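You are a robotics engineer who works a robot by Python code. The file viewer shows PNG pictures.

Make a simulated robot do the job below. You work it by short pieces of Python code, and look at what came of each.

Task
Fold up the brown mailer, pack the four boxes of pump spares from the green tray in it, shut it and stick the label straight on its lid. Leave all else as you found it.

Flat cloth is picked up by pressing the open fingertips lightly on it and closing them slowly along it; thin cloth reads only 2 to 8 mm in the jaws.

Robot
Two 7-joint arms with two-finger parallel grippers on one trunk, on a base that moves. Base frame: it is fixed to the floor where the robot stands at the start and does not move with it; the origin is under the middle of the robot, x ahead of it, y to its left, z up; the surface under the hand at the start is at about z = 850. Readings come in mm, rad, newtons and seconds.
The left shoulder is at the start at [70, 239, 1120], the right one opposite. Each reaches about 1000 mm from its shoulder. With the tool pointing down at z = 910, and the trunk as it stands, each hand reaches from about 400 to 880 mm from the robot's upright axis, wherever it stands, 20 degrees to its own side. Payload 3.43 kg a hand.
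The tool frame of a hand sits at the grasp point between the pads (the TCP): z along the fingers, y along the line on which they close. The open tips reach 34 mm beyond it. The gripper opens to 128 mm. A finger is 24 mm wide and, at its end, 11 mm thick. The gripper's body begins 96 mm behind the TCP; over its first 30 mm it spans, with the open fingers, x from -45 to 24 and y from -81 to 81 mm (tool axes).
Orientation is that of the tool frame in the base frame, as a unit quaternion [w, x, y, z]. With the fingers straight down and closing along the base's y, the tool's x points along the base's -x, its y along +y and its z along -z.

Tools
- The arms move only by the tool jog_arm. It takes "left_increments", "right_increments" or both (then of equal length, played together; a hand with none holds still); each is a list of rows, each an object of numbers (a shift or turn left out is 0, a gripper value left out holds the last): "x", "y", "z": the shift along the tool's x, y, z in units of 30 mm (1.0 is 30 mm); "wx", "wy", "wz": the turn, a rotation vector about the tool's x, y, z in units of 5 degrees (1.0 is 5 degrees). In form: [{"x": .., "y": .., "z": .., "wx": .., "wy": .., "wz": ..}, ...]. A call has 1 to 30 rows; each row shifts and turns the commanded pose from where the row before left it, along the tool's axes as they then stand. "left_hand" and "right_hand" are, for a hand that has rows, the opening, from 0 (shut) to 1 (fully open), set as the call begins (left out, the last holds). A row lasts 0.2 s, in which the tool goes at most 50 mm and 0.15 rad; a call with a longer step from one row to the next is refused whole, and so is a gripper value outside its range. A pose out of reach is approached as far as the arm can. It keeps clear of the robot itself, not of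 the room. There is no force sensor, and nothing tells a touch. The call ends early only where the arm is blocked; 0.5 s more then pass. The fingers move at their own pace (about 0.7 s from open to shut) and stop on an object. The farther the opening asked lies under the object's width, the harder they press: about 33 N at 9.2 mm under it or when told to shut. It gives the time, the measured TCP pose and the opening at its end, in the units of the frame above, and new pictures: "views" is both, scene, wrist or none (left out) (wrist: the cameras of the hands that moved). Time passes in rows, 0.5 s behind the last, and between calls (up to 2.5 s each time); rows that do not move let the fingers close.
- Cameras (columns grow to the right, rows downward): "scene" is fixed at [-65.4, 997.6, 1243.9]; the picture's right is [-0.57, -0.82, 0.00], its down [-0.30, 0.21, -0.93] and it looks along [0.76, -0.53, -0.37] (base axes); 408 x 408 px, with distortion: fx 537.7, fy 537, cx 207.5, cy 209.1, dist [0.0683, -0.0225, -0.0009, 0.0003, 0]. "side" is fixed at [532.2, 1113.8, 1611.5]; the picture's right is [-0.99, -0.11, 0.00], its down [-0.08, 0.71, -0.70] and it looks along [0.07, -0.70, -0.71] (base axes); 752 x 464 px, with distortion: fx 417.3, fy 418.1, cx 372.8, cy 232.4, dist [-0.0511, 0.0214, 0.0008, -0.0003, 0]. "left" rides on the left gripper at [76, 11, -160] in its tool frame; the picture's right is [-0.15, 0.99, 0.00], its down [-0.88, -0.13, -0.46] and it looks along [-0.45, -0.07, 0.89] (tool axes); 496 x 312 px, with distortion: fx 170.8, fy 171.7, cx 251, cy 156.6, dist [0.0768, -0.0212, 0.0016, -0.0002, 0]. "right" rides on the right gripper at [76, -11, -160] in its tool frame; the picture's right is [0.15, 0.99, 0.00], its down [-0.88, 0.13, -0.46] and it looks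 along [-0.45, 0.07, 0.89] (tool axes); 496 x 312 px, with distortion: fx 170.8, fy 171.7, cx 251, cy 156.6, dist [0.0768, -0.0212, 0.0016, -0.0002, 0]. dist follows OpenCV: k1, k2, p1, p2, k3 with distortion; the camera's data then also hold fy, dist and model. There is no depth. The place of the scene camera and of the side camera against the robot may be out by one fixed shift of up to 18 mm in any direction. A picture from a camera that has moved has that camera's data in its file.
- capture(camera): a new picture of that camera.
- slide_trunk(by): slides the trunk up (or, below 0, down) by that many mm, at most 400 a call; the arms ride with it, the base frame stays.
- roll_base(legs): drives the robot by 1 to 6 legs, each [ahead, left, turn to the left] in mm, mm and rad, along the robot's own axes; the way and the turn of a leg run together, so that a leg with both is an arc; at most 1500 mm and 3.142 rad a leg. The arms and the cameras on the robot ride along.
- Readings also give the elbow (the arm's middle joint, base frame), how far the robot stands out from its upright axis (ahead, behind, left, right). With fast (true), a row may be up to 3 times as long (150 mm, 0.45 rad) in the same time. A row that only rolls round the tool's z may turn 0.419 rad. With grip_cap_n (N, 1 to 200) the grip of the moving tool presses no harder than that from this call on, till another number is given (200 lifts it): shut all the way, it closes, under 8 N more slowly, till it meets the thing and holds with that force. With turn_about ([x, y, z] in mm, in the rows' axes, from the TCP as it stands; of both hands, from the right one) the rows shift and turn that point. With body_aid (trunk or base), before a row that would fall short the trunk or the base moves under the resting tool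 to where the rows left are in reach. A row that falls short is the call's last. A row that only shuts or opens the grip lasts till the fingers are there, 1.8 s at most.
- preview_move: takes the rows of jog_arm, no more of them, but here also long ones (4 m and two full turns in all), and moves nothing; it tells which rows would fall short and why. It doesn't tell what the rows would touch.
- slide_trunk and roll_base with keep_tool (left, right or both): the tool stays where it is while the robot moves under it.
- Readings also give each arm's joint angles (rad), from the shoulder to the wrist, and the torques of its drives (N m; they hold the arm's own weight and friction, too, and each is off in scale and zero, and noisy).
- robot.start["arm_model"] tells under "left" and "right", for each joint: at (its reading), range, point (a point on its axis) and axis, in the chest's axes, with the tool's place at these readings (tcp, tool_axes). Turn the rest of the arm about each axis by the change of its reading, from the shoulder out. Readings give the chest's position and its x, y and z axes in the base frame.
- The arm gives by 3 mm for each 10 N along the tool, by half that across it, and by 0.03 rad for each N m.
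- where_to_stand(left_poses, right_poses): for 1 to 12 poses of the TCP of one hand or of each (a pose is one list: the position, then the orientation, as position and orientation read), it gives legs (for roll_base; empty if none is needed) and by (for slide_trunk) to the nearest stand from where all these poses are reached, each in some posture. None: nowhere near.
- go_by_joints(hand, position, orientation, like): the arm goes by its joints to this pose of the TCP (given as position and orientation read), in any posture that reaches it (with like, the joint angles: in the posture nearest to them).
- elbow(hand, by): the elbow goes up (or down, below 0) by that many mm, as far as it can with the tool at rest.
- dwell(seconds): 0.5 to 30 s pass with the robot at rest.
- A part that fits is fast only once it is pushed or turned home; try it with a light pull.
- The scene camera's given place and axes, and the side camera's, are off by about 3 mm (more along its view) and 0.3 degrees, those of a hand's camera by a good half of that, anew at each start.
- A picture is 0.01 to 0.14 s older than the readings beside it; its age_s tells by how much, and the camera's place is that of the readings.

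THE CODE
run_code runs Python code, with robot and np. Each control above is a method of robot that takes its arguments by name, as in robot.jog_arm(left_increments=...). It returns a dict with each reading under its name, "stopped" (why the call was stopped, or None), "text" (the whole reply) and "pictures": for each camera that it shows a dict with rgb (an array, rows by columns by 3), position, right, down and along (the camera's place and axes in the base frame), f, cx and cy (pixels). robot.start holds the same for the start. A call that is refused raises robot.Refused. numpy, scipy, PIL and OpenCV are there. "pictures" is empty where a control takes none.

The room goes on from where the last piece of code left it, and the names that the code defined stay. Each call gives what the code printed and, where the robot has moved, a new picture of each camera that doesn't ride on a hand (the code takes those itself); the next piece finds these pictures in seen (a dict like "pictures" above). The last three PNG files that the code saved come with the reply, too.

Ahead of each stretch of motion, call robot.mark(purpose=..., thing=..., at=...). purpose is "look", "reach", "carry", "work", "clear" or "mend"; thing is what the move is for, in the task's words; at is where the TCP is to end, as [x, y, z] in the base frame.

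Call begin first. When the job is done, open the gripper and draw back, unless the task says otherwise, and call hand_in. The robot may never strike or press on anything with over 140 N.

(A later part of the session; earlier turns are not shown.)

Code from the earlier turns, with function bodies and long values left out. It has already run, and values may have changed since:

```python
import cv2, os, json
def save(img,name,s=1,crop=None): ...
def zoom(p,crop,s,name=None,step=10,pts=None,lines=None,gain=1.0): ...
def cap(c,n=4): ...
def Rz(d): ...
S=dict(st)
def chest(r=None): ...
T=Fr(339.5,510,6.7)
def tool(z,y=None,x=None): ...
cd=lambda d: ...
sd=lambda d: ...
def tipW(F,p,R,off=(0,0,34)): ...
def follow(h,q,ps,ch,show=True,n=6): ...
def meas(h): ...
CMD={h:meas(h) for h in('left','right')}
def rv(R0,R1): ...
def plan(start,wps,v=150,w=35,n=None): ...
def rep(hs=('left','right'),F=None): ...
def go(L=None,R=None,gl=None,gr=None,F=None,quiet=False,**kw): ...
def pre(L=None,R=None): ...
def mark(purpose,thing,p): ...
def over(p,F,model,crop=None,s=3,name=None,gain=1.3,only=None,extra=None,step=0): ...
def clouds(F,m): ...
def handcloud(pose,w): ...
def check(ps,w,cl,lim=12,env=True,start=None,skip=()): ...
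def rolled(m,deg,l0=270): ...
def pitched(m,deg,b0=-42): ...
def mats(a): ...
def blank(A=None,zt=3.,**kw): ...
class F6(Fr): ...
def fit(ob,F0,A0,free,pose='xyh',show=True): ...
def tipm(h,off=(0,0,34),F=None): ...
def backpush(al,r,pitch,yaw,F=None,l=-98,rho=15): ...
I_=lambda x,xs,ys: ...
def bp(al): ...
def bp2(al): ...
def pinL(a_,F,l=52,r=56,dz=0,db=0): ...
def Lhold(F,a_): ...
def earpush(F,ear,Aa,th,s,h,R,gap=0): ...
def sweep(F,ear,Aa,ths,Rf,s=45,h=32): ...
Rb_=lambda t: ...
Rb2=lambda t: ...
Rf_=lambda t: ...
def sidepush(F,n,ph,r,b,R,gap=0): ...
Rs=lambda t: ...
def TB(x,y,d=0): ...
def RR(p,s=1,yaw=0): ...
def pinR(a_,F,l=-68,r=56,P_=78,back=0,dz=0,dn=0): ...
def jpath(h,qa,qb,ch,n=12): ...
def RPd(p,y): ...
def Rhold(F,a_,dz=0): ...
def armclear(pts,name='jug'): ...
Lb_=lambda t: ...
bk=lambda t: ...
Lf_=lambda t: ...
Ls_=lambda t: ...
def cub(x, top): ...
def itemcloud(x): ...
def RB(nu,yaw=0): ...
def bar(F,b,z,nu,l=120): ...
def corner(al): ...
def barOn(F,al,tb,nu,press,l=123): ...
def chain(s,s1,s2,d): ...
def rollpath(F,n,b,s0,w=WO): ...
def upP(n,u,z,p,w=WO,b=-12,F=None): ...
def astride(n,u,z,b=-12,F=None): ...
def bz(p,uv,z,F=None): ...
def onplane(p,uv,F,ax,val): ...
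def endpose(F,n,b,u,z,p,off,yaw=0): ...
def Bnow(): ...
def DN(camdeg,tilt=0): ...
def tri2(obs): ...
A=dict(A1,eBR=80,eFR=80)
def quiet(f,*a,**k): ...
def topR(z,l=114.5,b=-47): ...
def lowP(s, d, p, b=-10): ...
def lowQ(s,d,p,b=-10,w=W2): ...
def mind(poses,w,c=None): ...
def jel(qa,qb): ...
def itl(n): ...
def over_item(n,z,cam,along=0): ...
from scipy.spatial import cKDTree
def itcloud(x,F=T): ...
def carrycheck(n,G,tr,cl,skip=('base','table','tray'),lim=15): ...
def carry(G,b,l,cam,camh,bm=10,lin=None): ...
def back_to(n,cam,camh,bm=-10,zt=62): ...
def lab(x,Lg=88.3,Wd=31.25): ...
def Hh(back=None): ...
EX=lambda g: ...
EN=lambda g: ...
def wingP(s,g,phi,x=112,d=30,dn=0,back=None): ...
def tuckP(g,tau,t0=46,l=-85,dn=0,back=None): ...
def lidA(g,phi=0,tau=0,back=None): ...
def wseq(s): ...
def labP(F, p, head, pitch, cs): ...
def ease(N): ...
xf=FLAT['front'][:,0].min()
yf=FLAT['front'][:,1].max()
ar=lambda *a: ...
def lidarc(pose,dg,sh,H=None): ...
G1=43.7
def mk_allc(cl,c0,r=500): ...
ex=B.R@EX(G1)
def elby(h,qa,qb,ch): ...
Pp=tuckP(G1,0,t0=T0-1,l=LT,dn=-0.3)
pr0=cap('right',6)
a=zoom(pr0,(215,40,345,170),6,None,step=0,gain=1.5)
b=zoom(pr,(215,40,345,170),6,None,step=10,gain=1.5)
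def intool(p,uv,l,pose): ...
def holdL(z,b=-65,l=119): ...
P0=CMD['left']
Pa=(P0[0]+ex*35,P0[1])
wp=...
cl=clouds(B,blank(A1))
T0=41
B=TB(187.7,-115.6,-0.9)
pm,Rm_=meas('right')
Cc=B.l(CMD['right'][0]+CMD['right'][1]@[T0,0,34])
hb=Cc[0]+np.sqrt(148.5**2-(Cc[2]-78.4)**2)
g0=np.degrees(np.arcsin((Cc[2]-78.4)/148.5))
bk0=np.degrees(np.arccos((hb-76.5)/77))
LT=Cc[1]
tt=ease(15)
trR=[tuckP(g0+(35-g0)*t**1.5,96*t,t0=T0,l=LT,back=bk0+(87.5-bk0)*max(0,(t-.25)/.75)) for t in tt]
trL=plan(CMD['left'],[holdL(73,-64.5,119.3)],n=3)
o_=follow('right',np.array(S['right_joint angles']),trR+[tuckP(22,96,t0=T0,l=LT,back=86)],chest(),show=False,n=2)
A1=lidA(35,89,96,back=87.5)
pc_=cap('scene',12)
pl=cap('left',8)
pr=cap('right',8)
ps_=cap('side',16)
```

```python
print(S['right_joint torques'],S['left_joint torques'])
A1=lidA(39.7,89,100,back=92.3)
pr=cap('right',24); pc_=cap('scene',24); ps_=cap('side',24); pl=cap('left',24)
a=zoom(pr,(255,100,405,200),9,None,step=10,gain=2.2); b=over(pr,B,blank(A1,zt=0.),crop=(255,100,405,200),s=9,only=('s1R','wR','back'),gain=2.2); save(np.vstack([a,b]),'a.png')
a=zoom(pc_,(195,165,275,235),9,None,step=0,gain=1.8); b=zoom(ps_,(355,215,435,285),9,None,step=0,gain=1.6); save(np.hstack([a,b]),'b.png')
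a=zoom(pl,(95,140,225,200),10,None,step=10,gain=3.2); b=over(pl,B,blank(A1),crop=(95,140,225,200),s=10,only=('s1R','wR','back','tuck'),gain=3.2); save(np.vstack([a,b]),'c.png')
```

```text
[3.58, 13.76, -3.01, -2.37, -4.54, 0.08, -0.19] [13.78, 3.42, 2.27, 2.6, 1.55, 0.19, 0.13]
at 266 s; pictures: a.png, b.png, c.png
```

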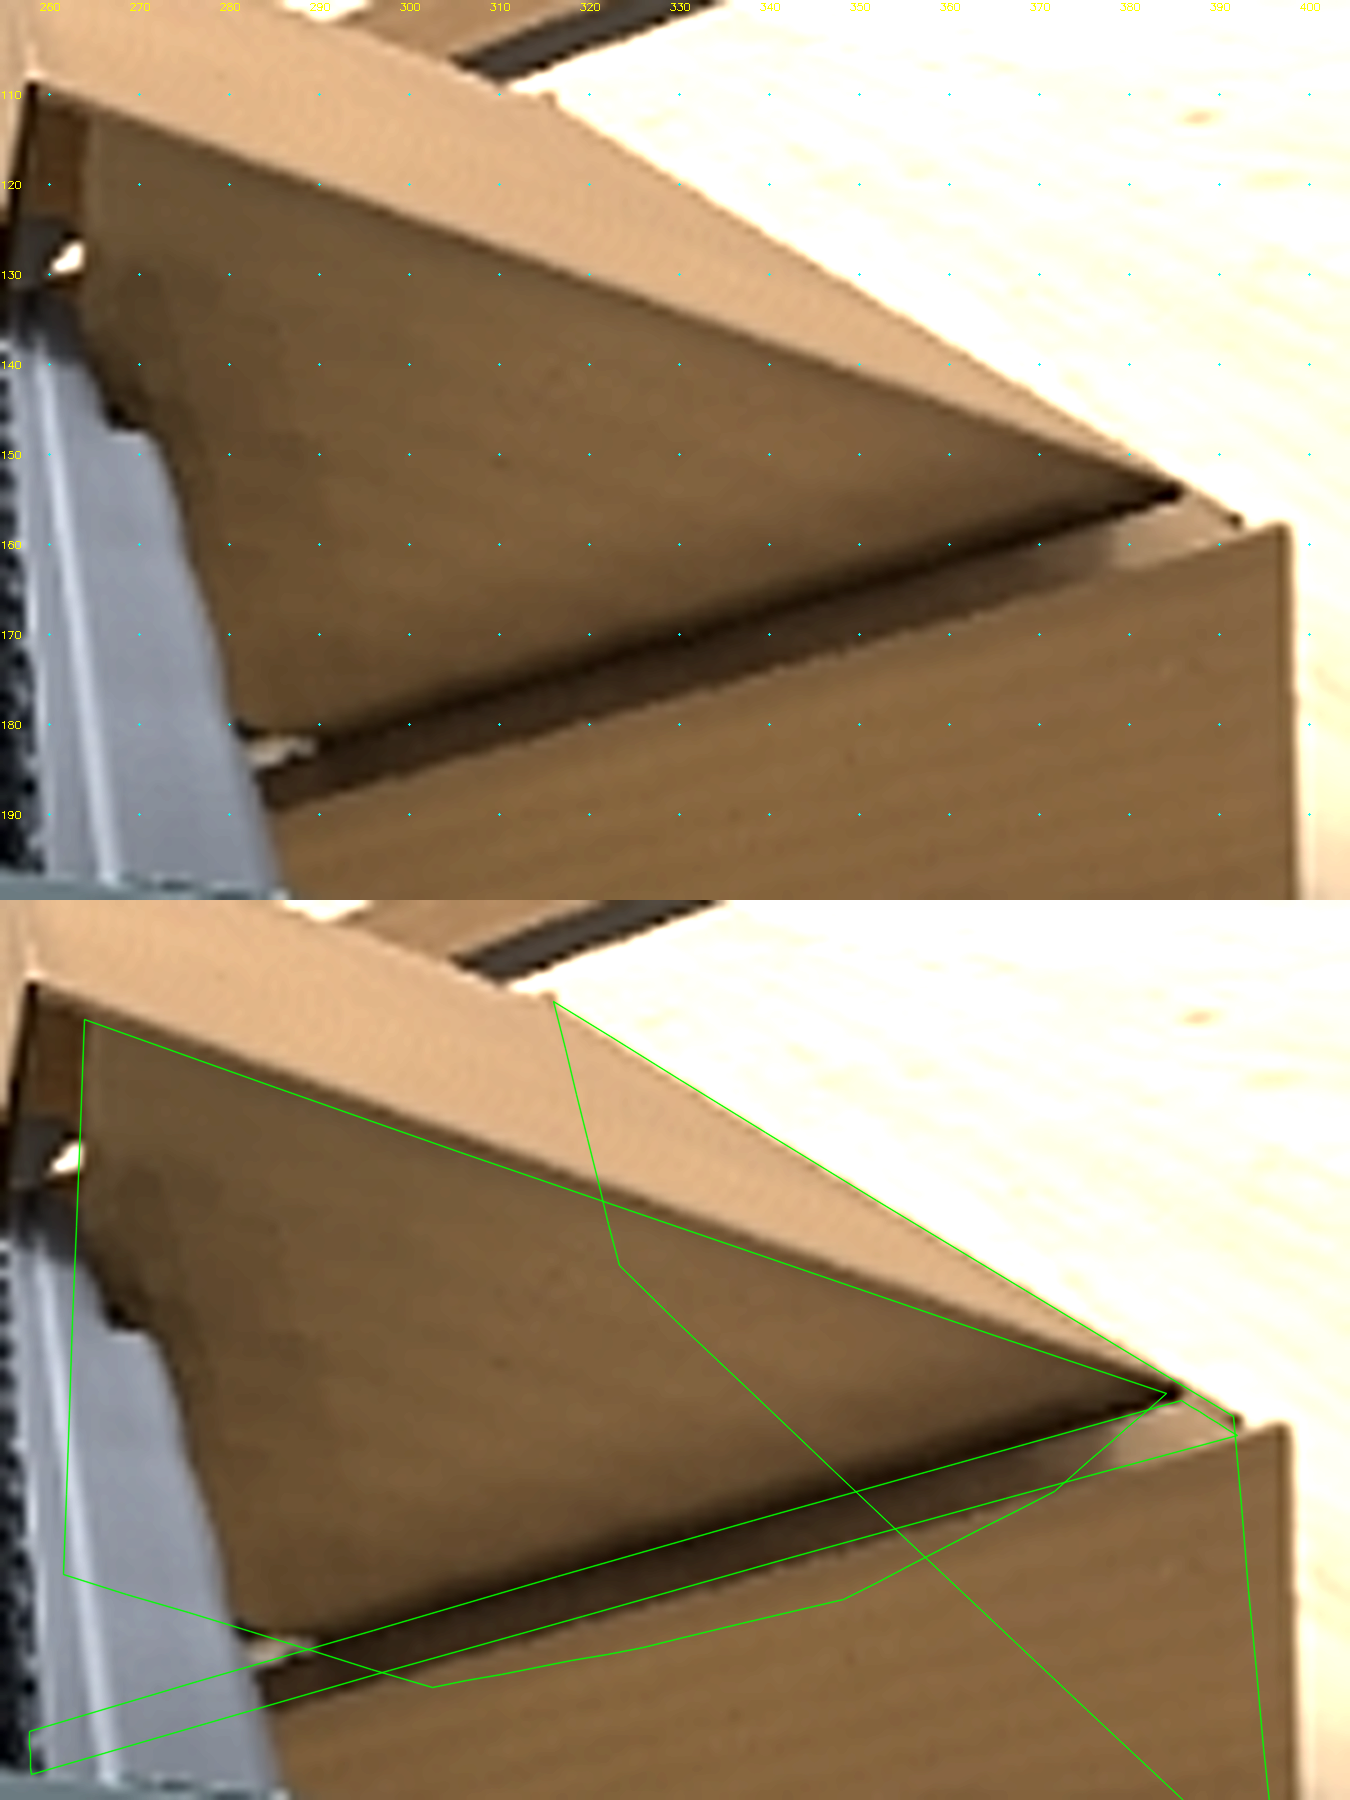

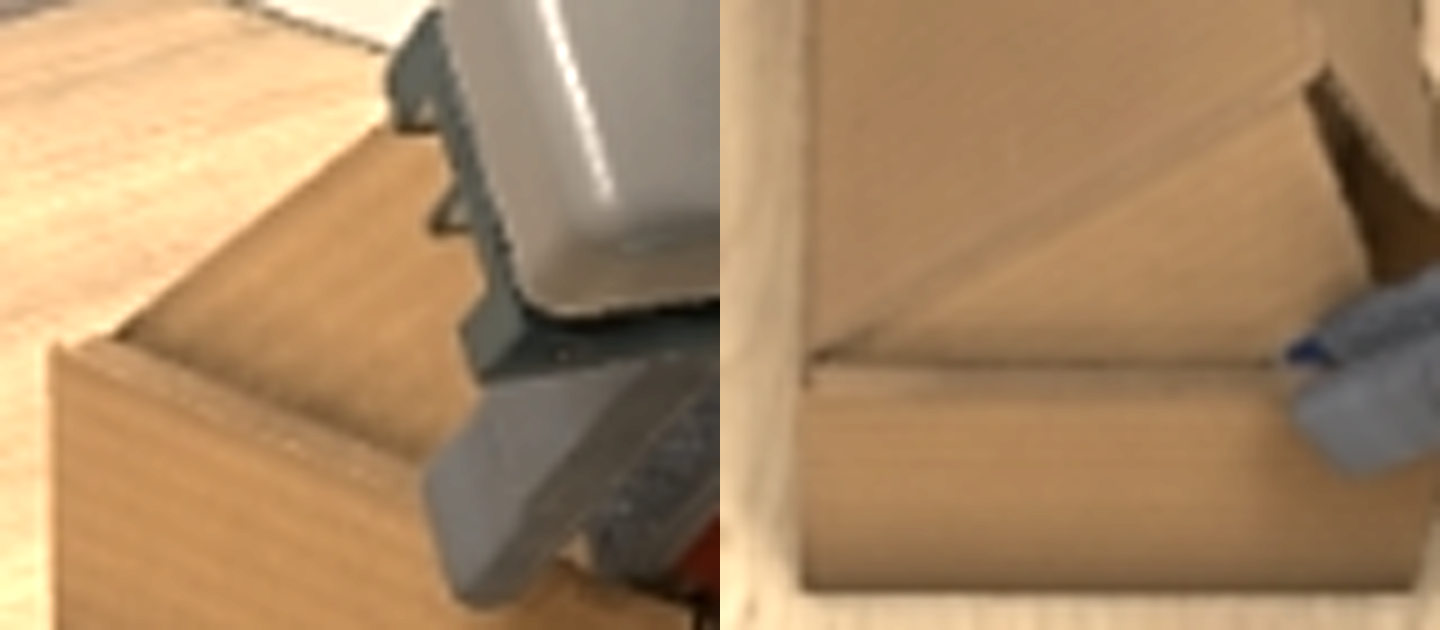

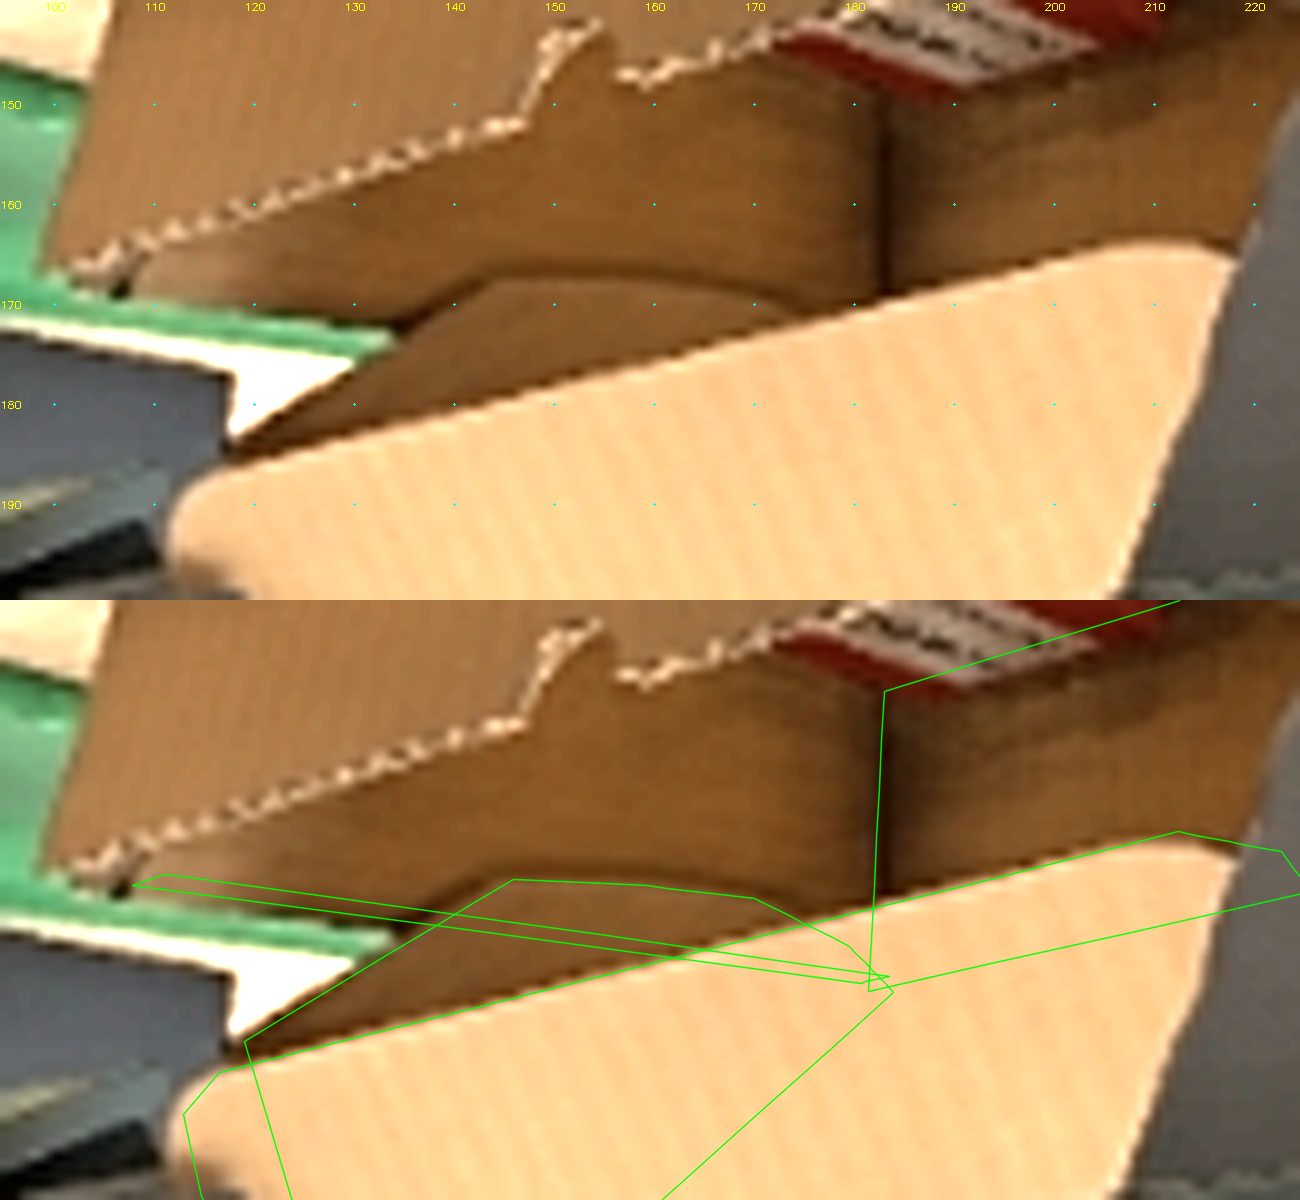

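```python
def holdL(z,b=-66,l=120.7,yaw=-3): return tipW(B,(b,l,z),Rz(yaw)@tool([cd(44),0,-sd(44)],x=[0,0,-1]),off=(12,-12.5,34))
tipc=handcloud(meas('left'),14); kd=cKDTree(clouds(B,blank(A1,zt=1.5))['wL']); print('now finger-wing',kd.query(tipc)[0].min().round(1))
for g,bk in((41,92),(35,88),(30,87),(26,86),(22,86)):
    c_=clouds(B,blank(lidA(g,89.3,96,back=bk),zt=1.5)); print(g,end=' '); check([holdL(78)],14,{k:c_[k] for k in('wL','lid','tuck')},lim=20,env=False)
Ru=tuckP(41.5,97,t0=T0,l=LT,back=92.3)
trR=plan(CMD['right'],[Ru],n=2)
trL=[CMD['left']]+plan(CMD['left'],[(holdL(80,-64.5,119.5,-19),dict(v=30,w=30)),(holdL(81.5,-66,121,-4),dict(v=30,w=30)),(holdL(73.5),dict(v=25))]); print(len(trL))
mark('mend','top of the left wall of the brown mailer',holdL(78))
go(L=trL,R=trR,F=B); print('edge',tipm('left',(12,-12.5,34))); print(S['right_joint torques'],S['left_joint torques'])
A1=lidA(41.5,89,97,back=92.3)
pc_=cap('scene',12); pl=cap('left',8); pr=cap('right',8); ps_=cap('side',16)
over(pl,B,blank(A1),crop=(20,20,330,240),s=4,name='a.png',only=('s1L','s1R','front','tuck','sL','wL'),gain=1.6)
over(ps_,B,blank(A1),crop=(345,140,475,290),s=7,name='b.png',only=('s1L','front','lid','tuck','wL','sL'))
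```

```text
now finger-wing 1.4
41 close: {'tip-/wL': (4.1, 0), 'tip-/tuck': (15.9, 0), 'fin-/tuck': (10.4, 0)}
35 close: {'tip-/wL': (4.2, 0), 'tip-/tuck': (11.8, 0), 'fin-/tuck': (11.6, 0)}
30 close: {'tip-/wL': (4.3, 0), 'tip-/tuck': (11.1, 0), 'fin-/tuck': (15.1, 0)}
26 close: {'tip-/wL': (4.3, 0), 'tip-/tuck': (10.8, 0), 'fin-/tuck': (17.5, 0)}
22 close: {'tip-/wL': (4.5, 0), 'tip-/tuck': (10.6, 0), 'fin-/tuck': (18.0, 0)}
8
t 268.1 rows 8
left tcp [-80.6 133.4 110.6] dev [ 0.8 -0.6  4.8] [-0.3 -0.4  0.1] grip 13.7 q [ 1.19  0.67 -1.95  2.29  0.12 -1.5   1.82] elbow [-30. 355. 371.]
right tcp [ -62.6 -122.5  142.3] dev [-1.6 -0.9 -0.7] [ 0.5  0.3 -0.4] grip 1.7 q [ 0.35  0.56 -0.52  1.5  -0.91  1.16 -0.98] elbow [-206. -581.  172.]
edge [-64.9 120.   78.5]
[14.27, 14.08, 5.61, 6.57, 1.13, 0.22, -0.07] [14.1, 3.48, 3.85, 3.26, 1.14, 0.62, 0.17]
at 268 s; pictures: scene, side, a.png, b.png
```

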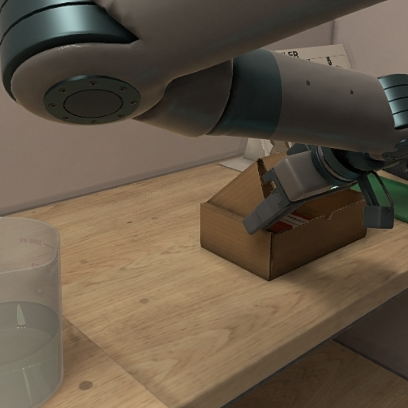

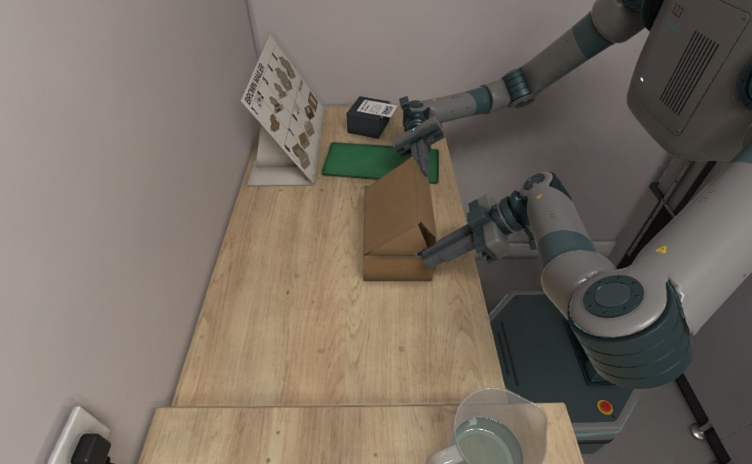

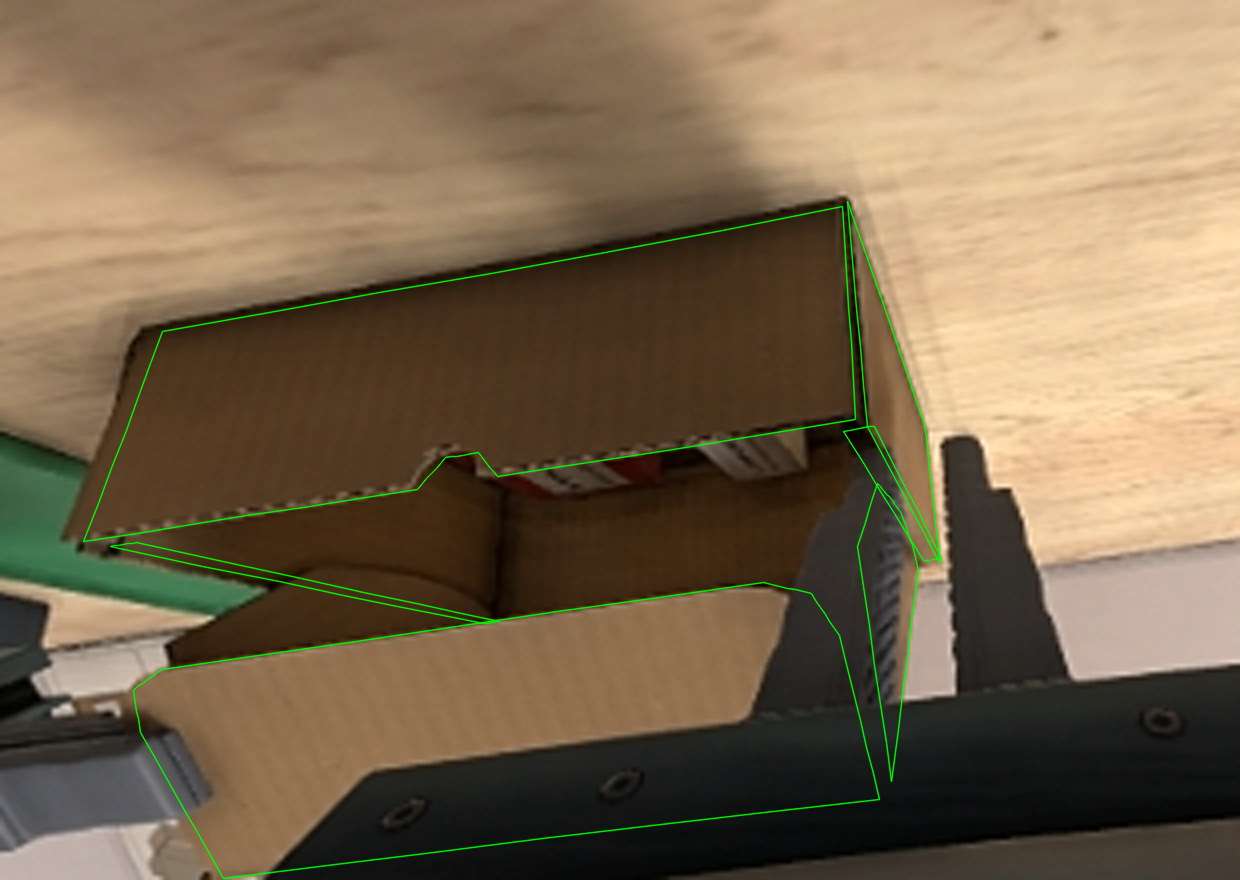

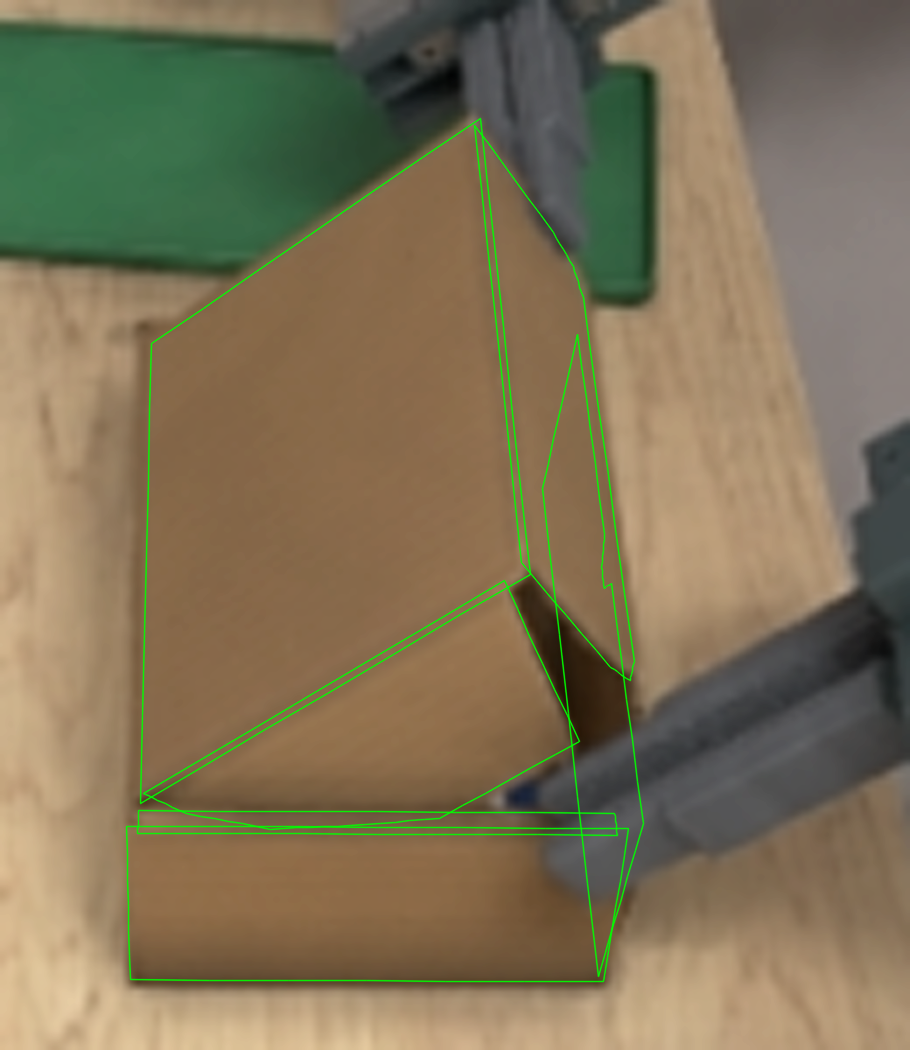

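```python
zoom(pl,(25,55,265,205),6,'a.png',step=10,gain=2.0)
a=zoom(pc_,(192,190,282,290),8,None,step=10,gain=1.6); b=zoom(ps_,(352,240,447,290),8,None,step=10,gain=1.4); z=np.zeros((800,760,3),np.uint8); z[:400]=b; z[400:]=cv2.resize(zoom(pc_,(330,200,377,245),16,None,step=10,gain=1.6)[:400],(760,400)); save(np.hstack([a,z]),'b.png')
zoom(pr,(235,80,415,230),7,'c.png',step=10,gain=1.8)
```

```text
at 268 s; pictures: a.png, b.png, c.png
```

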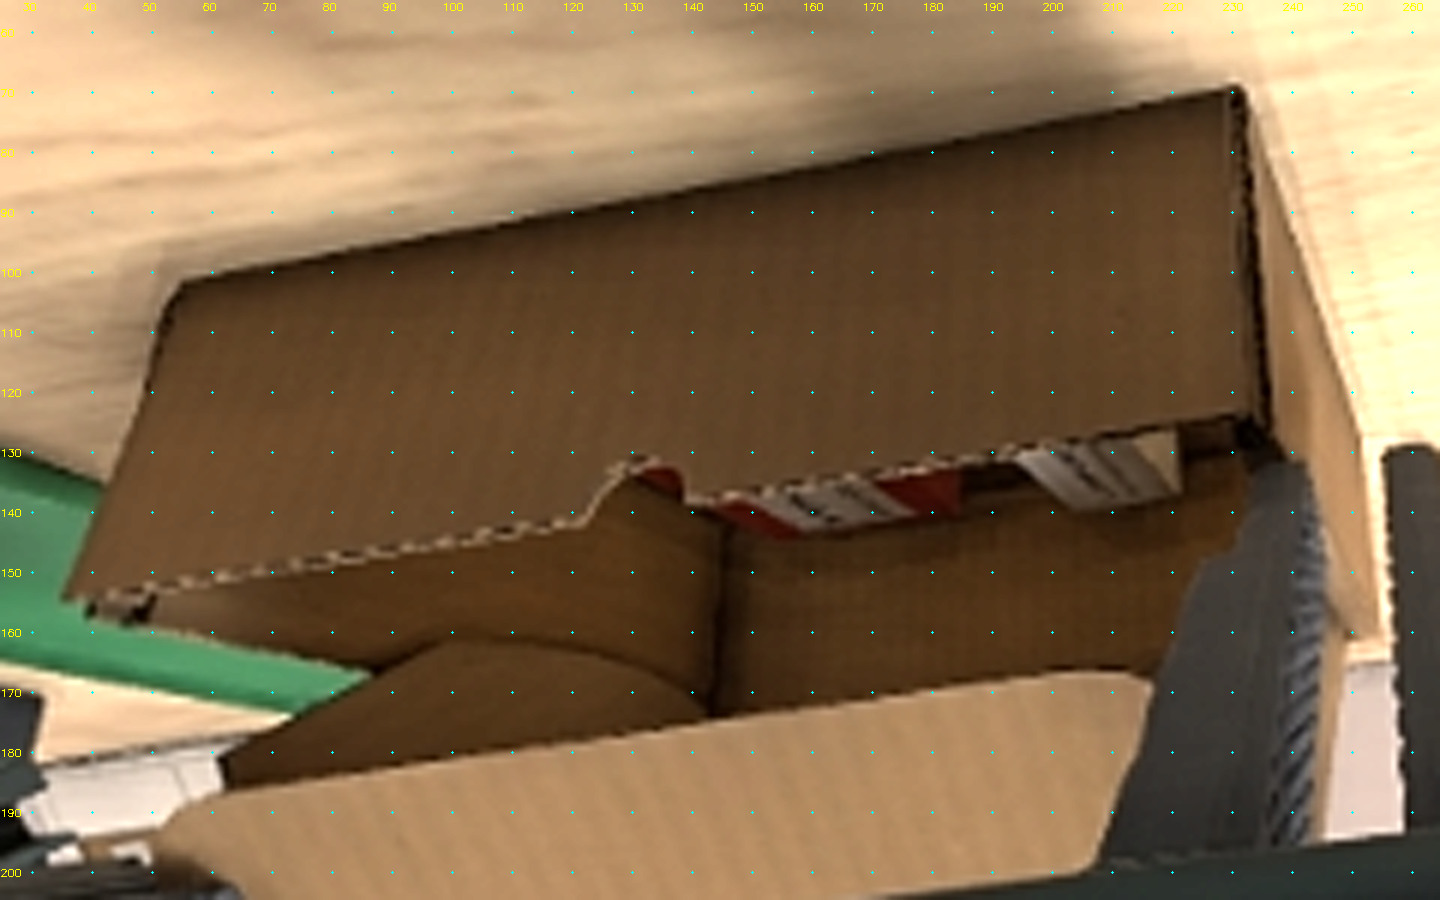

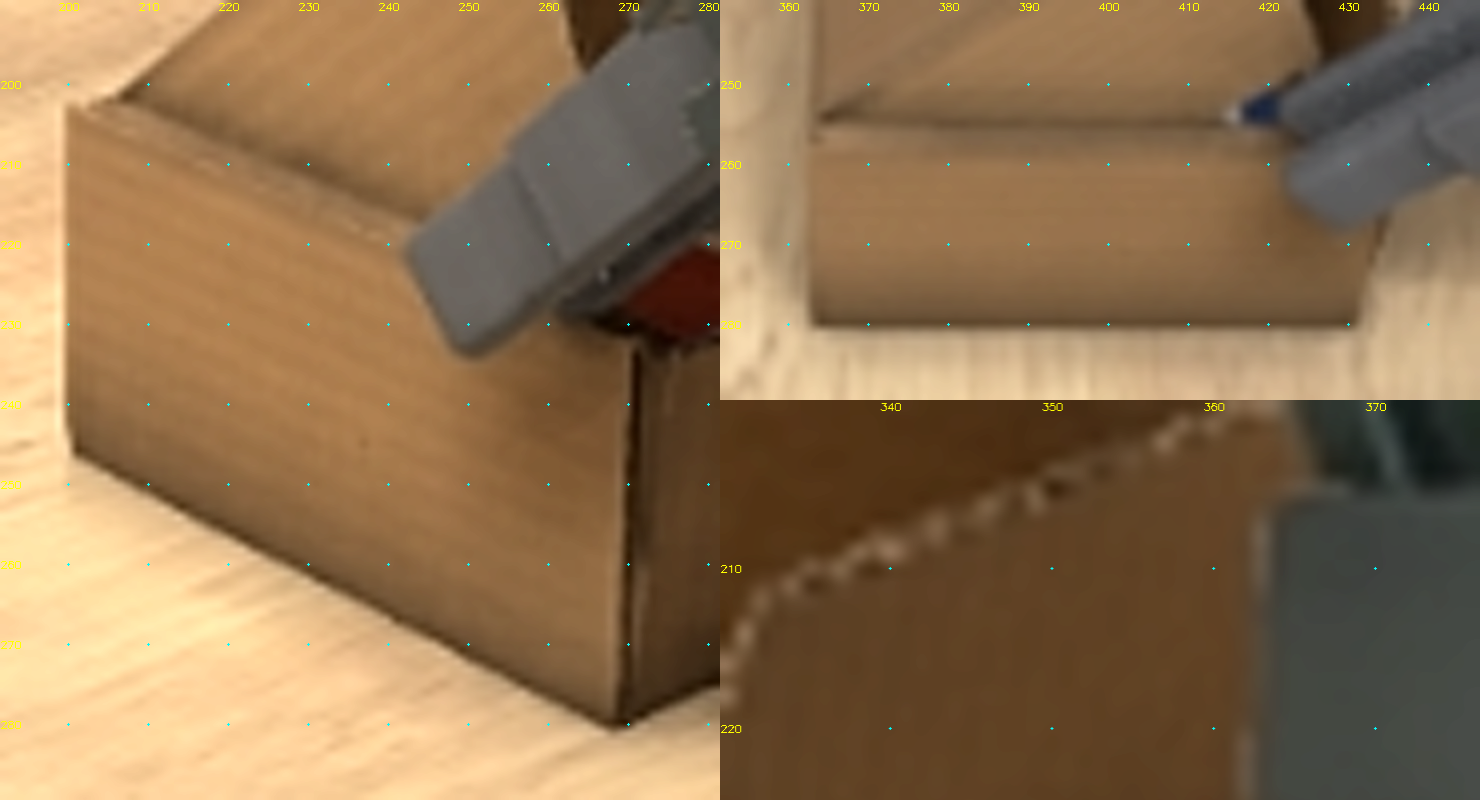

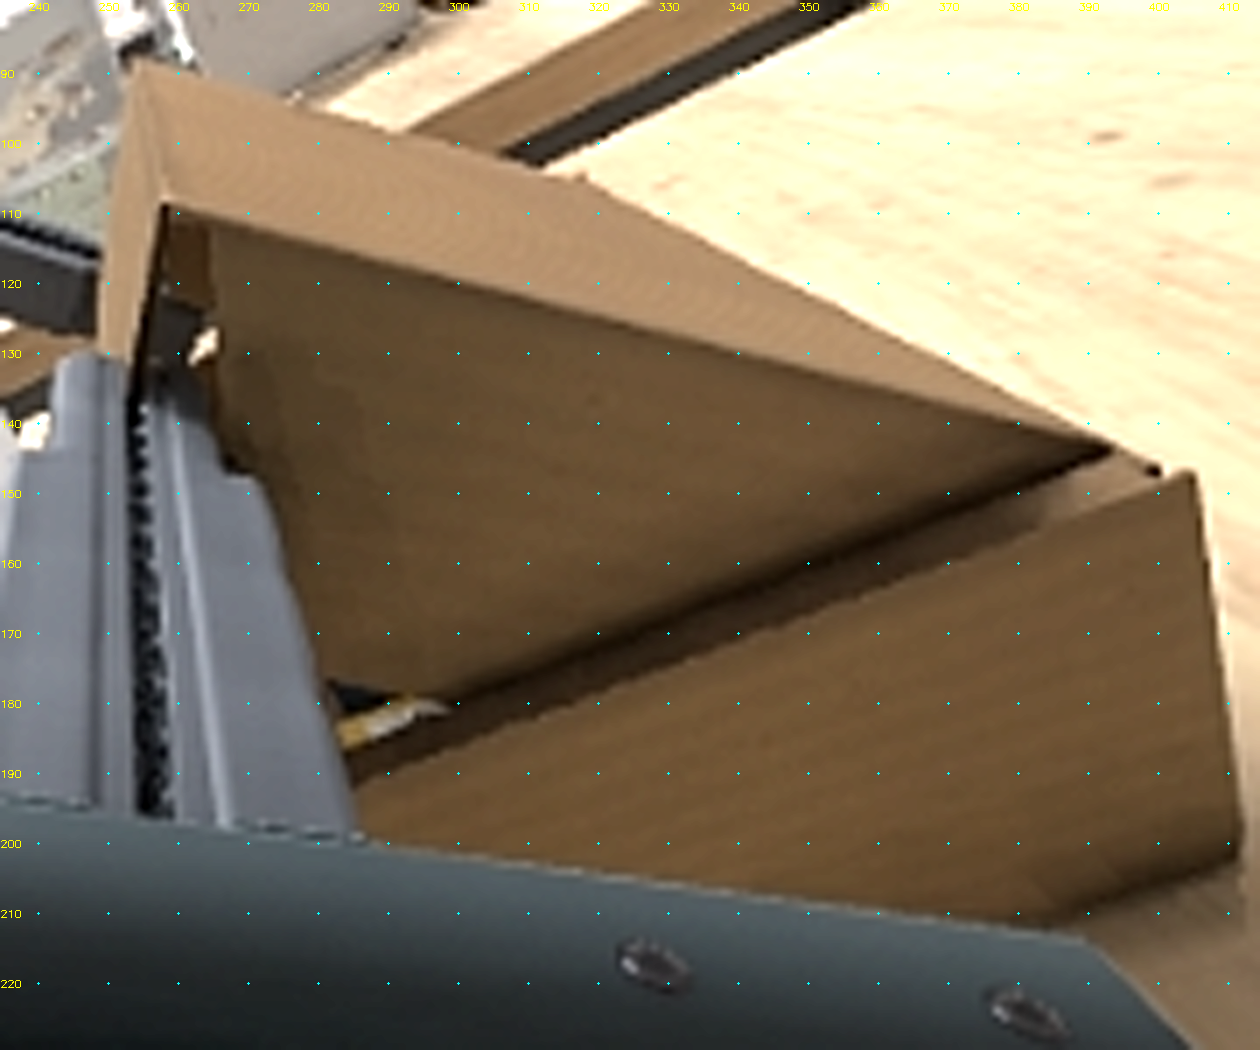

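```python
ob=[(pc_,ar(200.5,246.3),'sL',(76.5,120,0)),(pc_,ar(199.7,202.5),'sL',(76.5,195.5,0)),(pc_,ar(268.3,280.3),'sL',(-76.5,120,0)),(pc_,ar(270.3,232.3),'sL',(-76.5,195.5,0)),
(ps_,ar(363,280.3),'sL',(76.5,120,0)),(ps_,ar(431,280.3),'sL',(-76.5,120,0)),
(pl,ar(35,154.3),'front',(xf,-yf,0)),(pl,ar(233,122.5),'front',(xf,yf,0)),(pl,ar(229,69.5),'front',(-76.5,yf,0)),(pl,ar(55.5,101.5),'front',(-76.5,-yf,0)),(pl,ar(121.5,141.5),'front',(xf,-12,1)),(pl,ar(139.5,138),'front',(xf,12,1)),
(pl,ar(61.5,181),'wR',(271,-177,2)),(pl,ar(99,161.8),'wR',(218,-177,3)),(pl,ar(62,187),'tuck',(373,-87,3)),(pl,ar(205,166.3),'tuck',(373,87,3)),
(pr,ar(405.3,146.8),'sR',(76.5,-195.5,0)),(pr,ar(412,201.5),'sR',(76.5,-120,0)),(pr,ar(257.7,108),'lid',(302,-109.5,0)),(pr,ar(254,88),'lid',(302,109.5,0)),(pr,ar(317.5,104.5),'back',(152,116.5,0)),(pr,ar(400,145.7),'back',(152,-116.5,0))]
F_,A2=fit(ob,B,A1,['front','back','lid','tuck'],pose='xyh'); g_=180-A2['back']-A2['lid']; print('gamma',g_)
pm,Rm_=meas('right'); print('crease by grip',F_.l(pm+Rm_@[T0,0,34]).round(1),'by fit',(Hh(A2['back'])+148.5*EX(g_)).round(1))
xt=F_.R.T@Rm_[:,0]; print('tuck slope by grip',np.degrees(np.arctan2(xt[2],xt[0])),'by fit',A2['tuck']-g_, 'tool z',(F_.R.T@Rm_[:,2]).round(3))
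M_=mats(A2); print('front inner top',(M_['front']@[xf,0,3,1]).round(1))
```

```text
F6(T [ 187.7 -116.2    0. ], yaw -0.77, pitch 0.00, roll 0.00) {'front': 84.5, 'back': 91.8, 'lid': 46.7, 'tuck': 97.5} res [0.8 1.5 0.3 0.8 0.2 0.3 0.9 1.3 0.5 1.7 1.  1.6 1.3 1.  1.  5.1 1.8 1.6
 2.  1.6 1.1 1.2]
gamma 41.45379866126472
crease by grip [-39.2 -88.2 176.2] by fit [-37.3   0.  176.8]
tuck slope by grip 55.18812155368582 by fit 56.06644486023384 tool z [0.01  1.    0.008]
front inner top [-82.2   0.   76.8   1. ]
at 268 s; pictures: none, as the robot has not moved
```

```python
B=TB(187.7,-116.2,-0.77); A['front']=84.8
LT=B.l(CMD['right'][0]+CMD['right'][1]@[T0,0,34])[1]; print(LT)
tt=ease(7)
trR=[tuckP(41.5+(28.5-41.5)*t,97-.5*t,t0=T0,l=LT,back=92+(86.3-92)*t) for t in tt]
mark('work','lid of the brown mailer',tuckP(22.5,96.5,t0=T0,l=LT,back=86.3))
go(R=trR,F=B); rep(('left',),B); print(S['right_joint torques'])
A1=lidA(28.5,89,96.5,back=86.3)
pc_=cap('scene',12); pl=cap('left',8); pr=cap('right',8); ps_=cap('side',16)
over(pl,B,blank(A1),crop=(20,40,290,220),s=5,name='a.png',only=('s1R','front','tuck'),gain=1.8)
a=over(ps_,B,blank(A1,zt=0.),crop=(352,150,452,290),s=7,only=('front','lid','tuck','back')); b=zoom(ps_,(352,150,452,290),7,None,step=0,gain=1.3); save(np.hstack([a,b]),'b.png')
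over(pr,B,blank(A1,zt=0.),crop=(235,80,415,230),s=7,name='c.png',only=('s1R','lid','wR','sR','back'),gain=1.8)
```

```text
-86.91904786199088
t 270.2 rows 7
right tcp [ -66.5 -121.5  113. ] dev [-2.1 -0.6  1.8] [ 0.2 -0.1  0.7] grip 1.8 q [ 0.33  0.51 -0.49  1.4  -0.94  1.24 -1.26] elbow [-204. -563.  163.]
left tcp [-80.2 133.8 110.6] dev [ 1.  -1.   4.8] [-0.4 -0.5  0. ] grip 13.8 q [ 1.19  0.67 -1.95  2.29  0.12 -1.5   1.82] elbow [-30. 355. 371.]
[13.33, 11.13, 4.38, 4.69, 0.34, -1.25, 0.04]
at 270 s; pictures: scene, side, a.png, b.png, c.png
```

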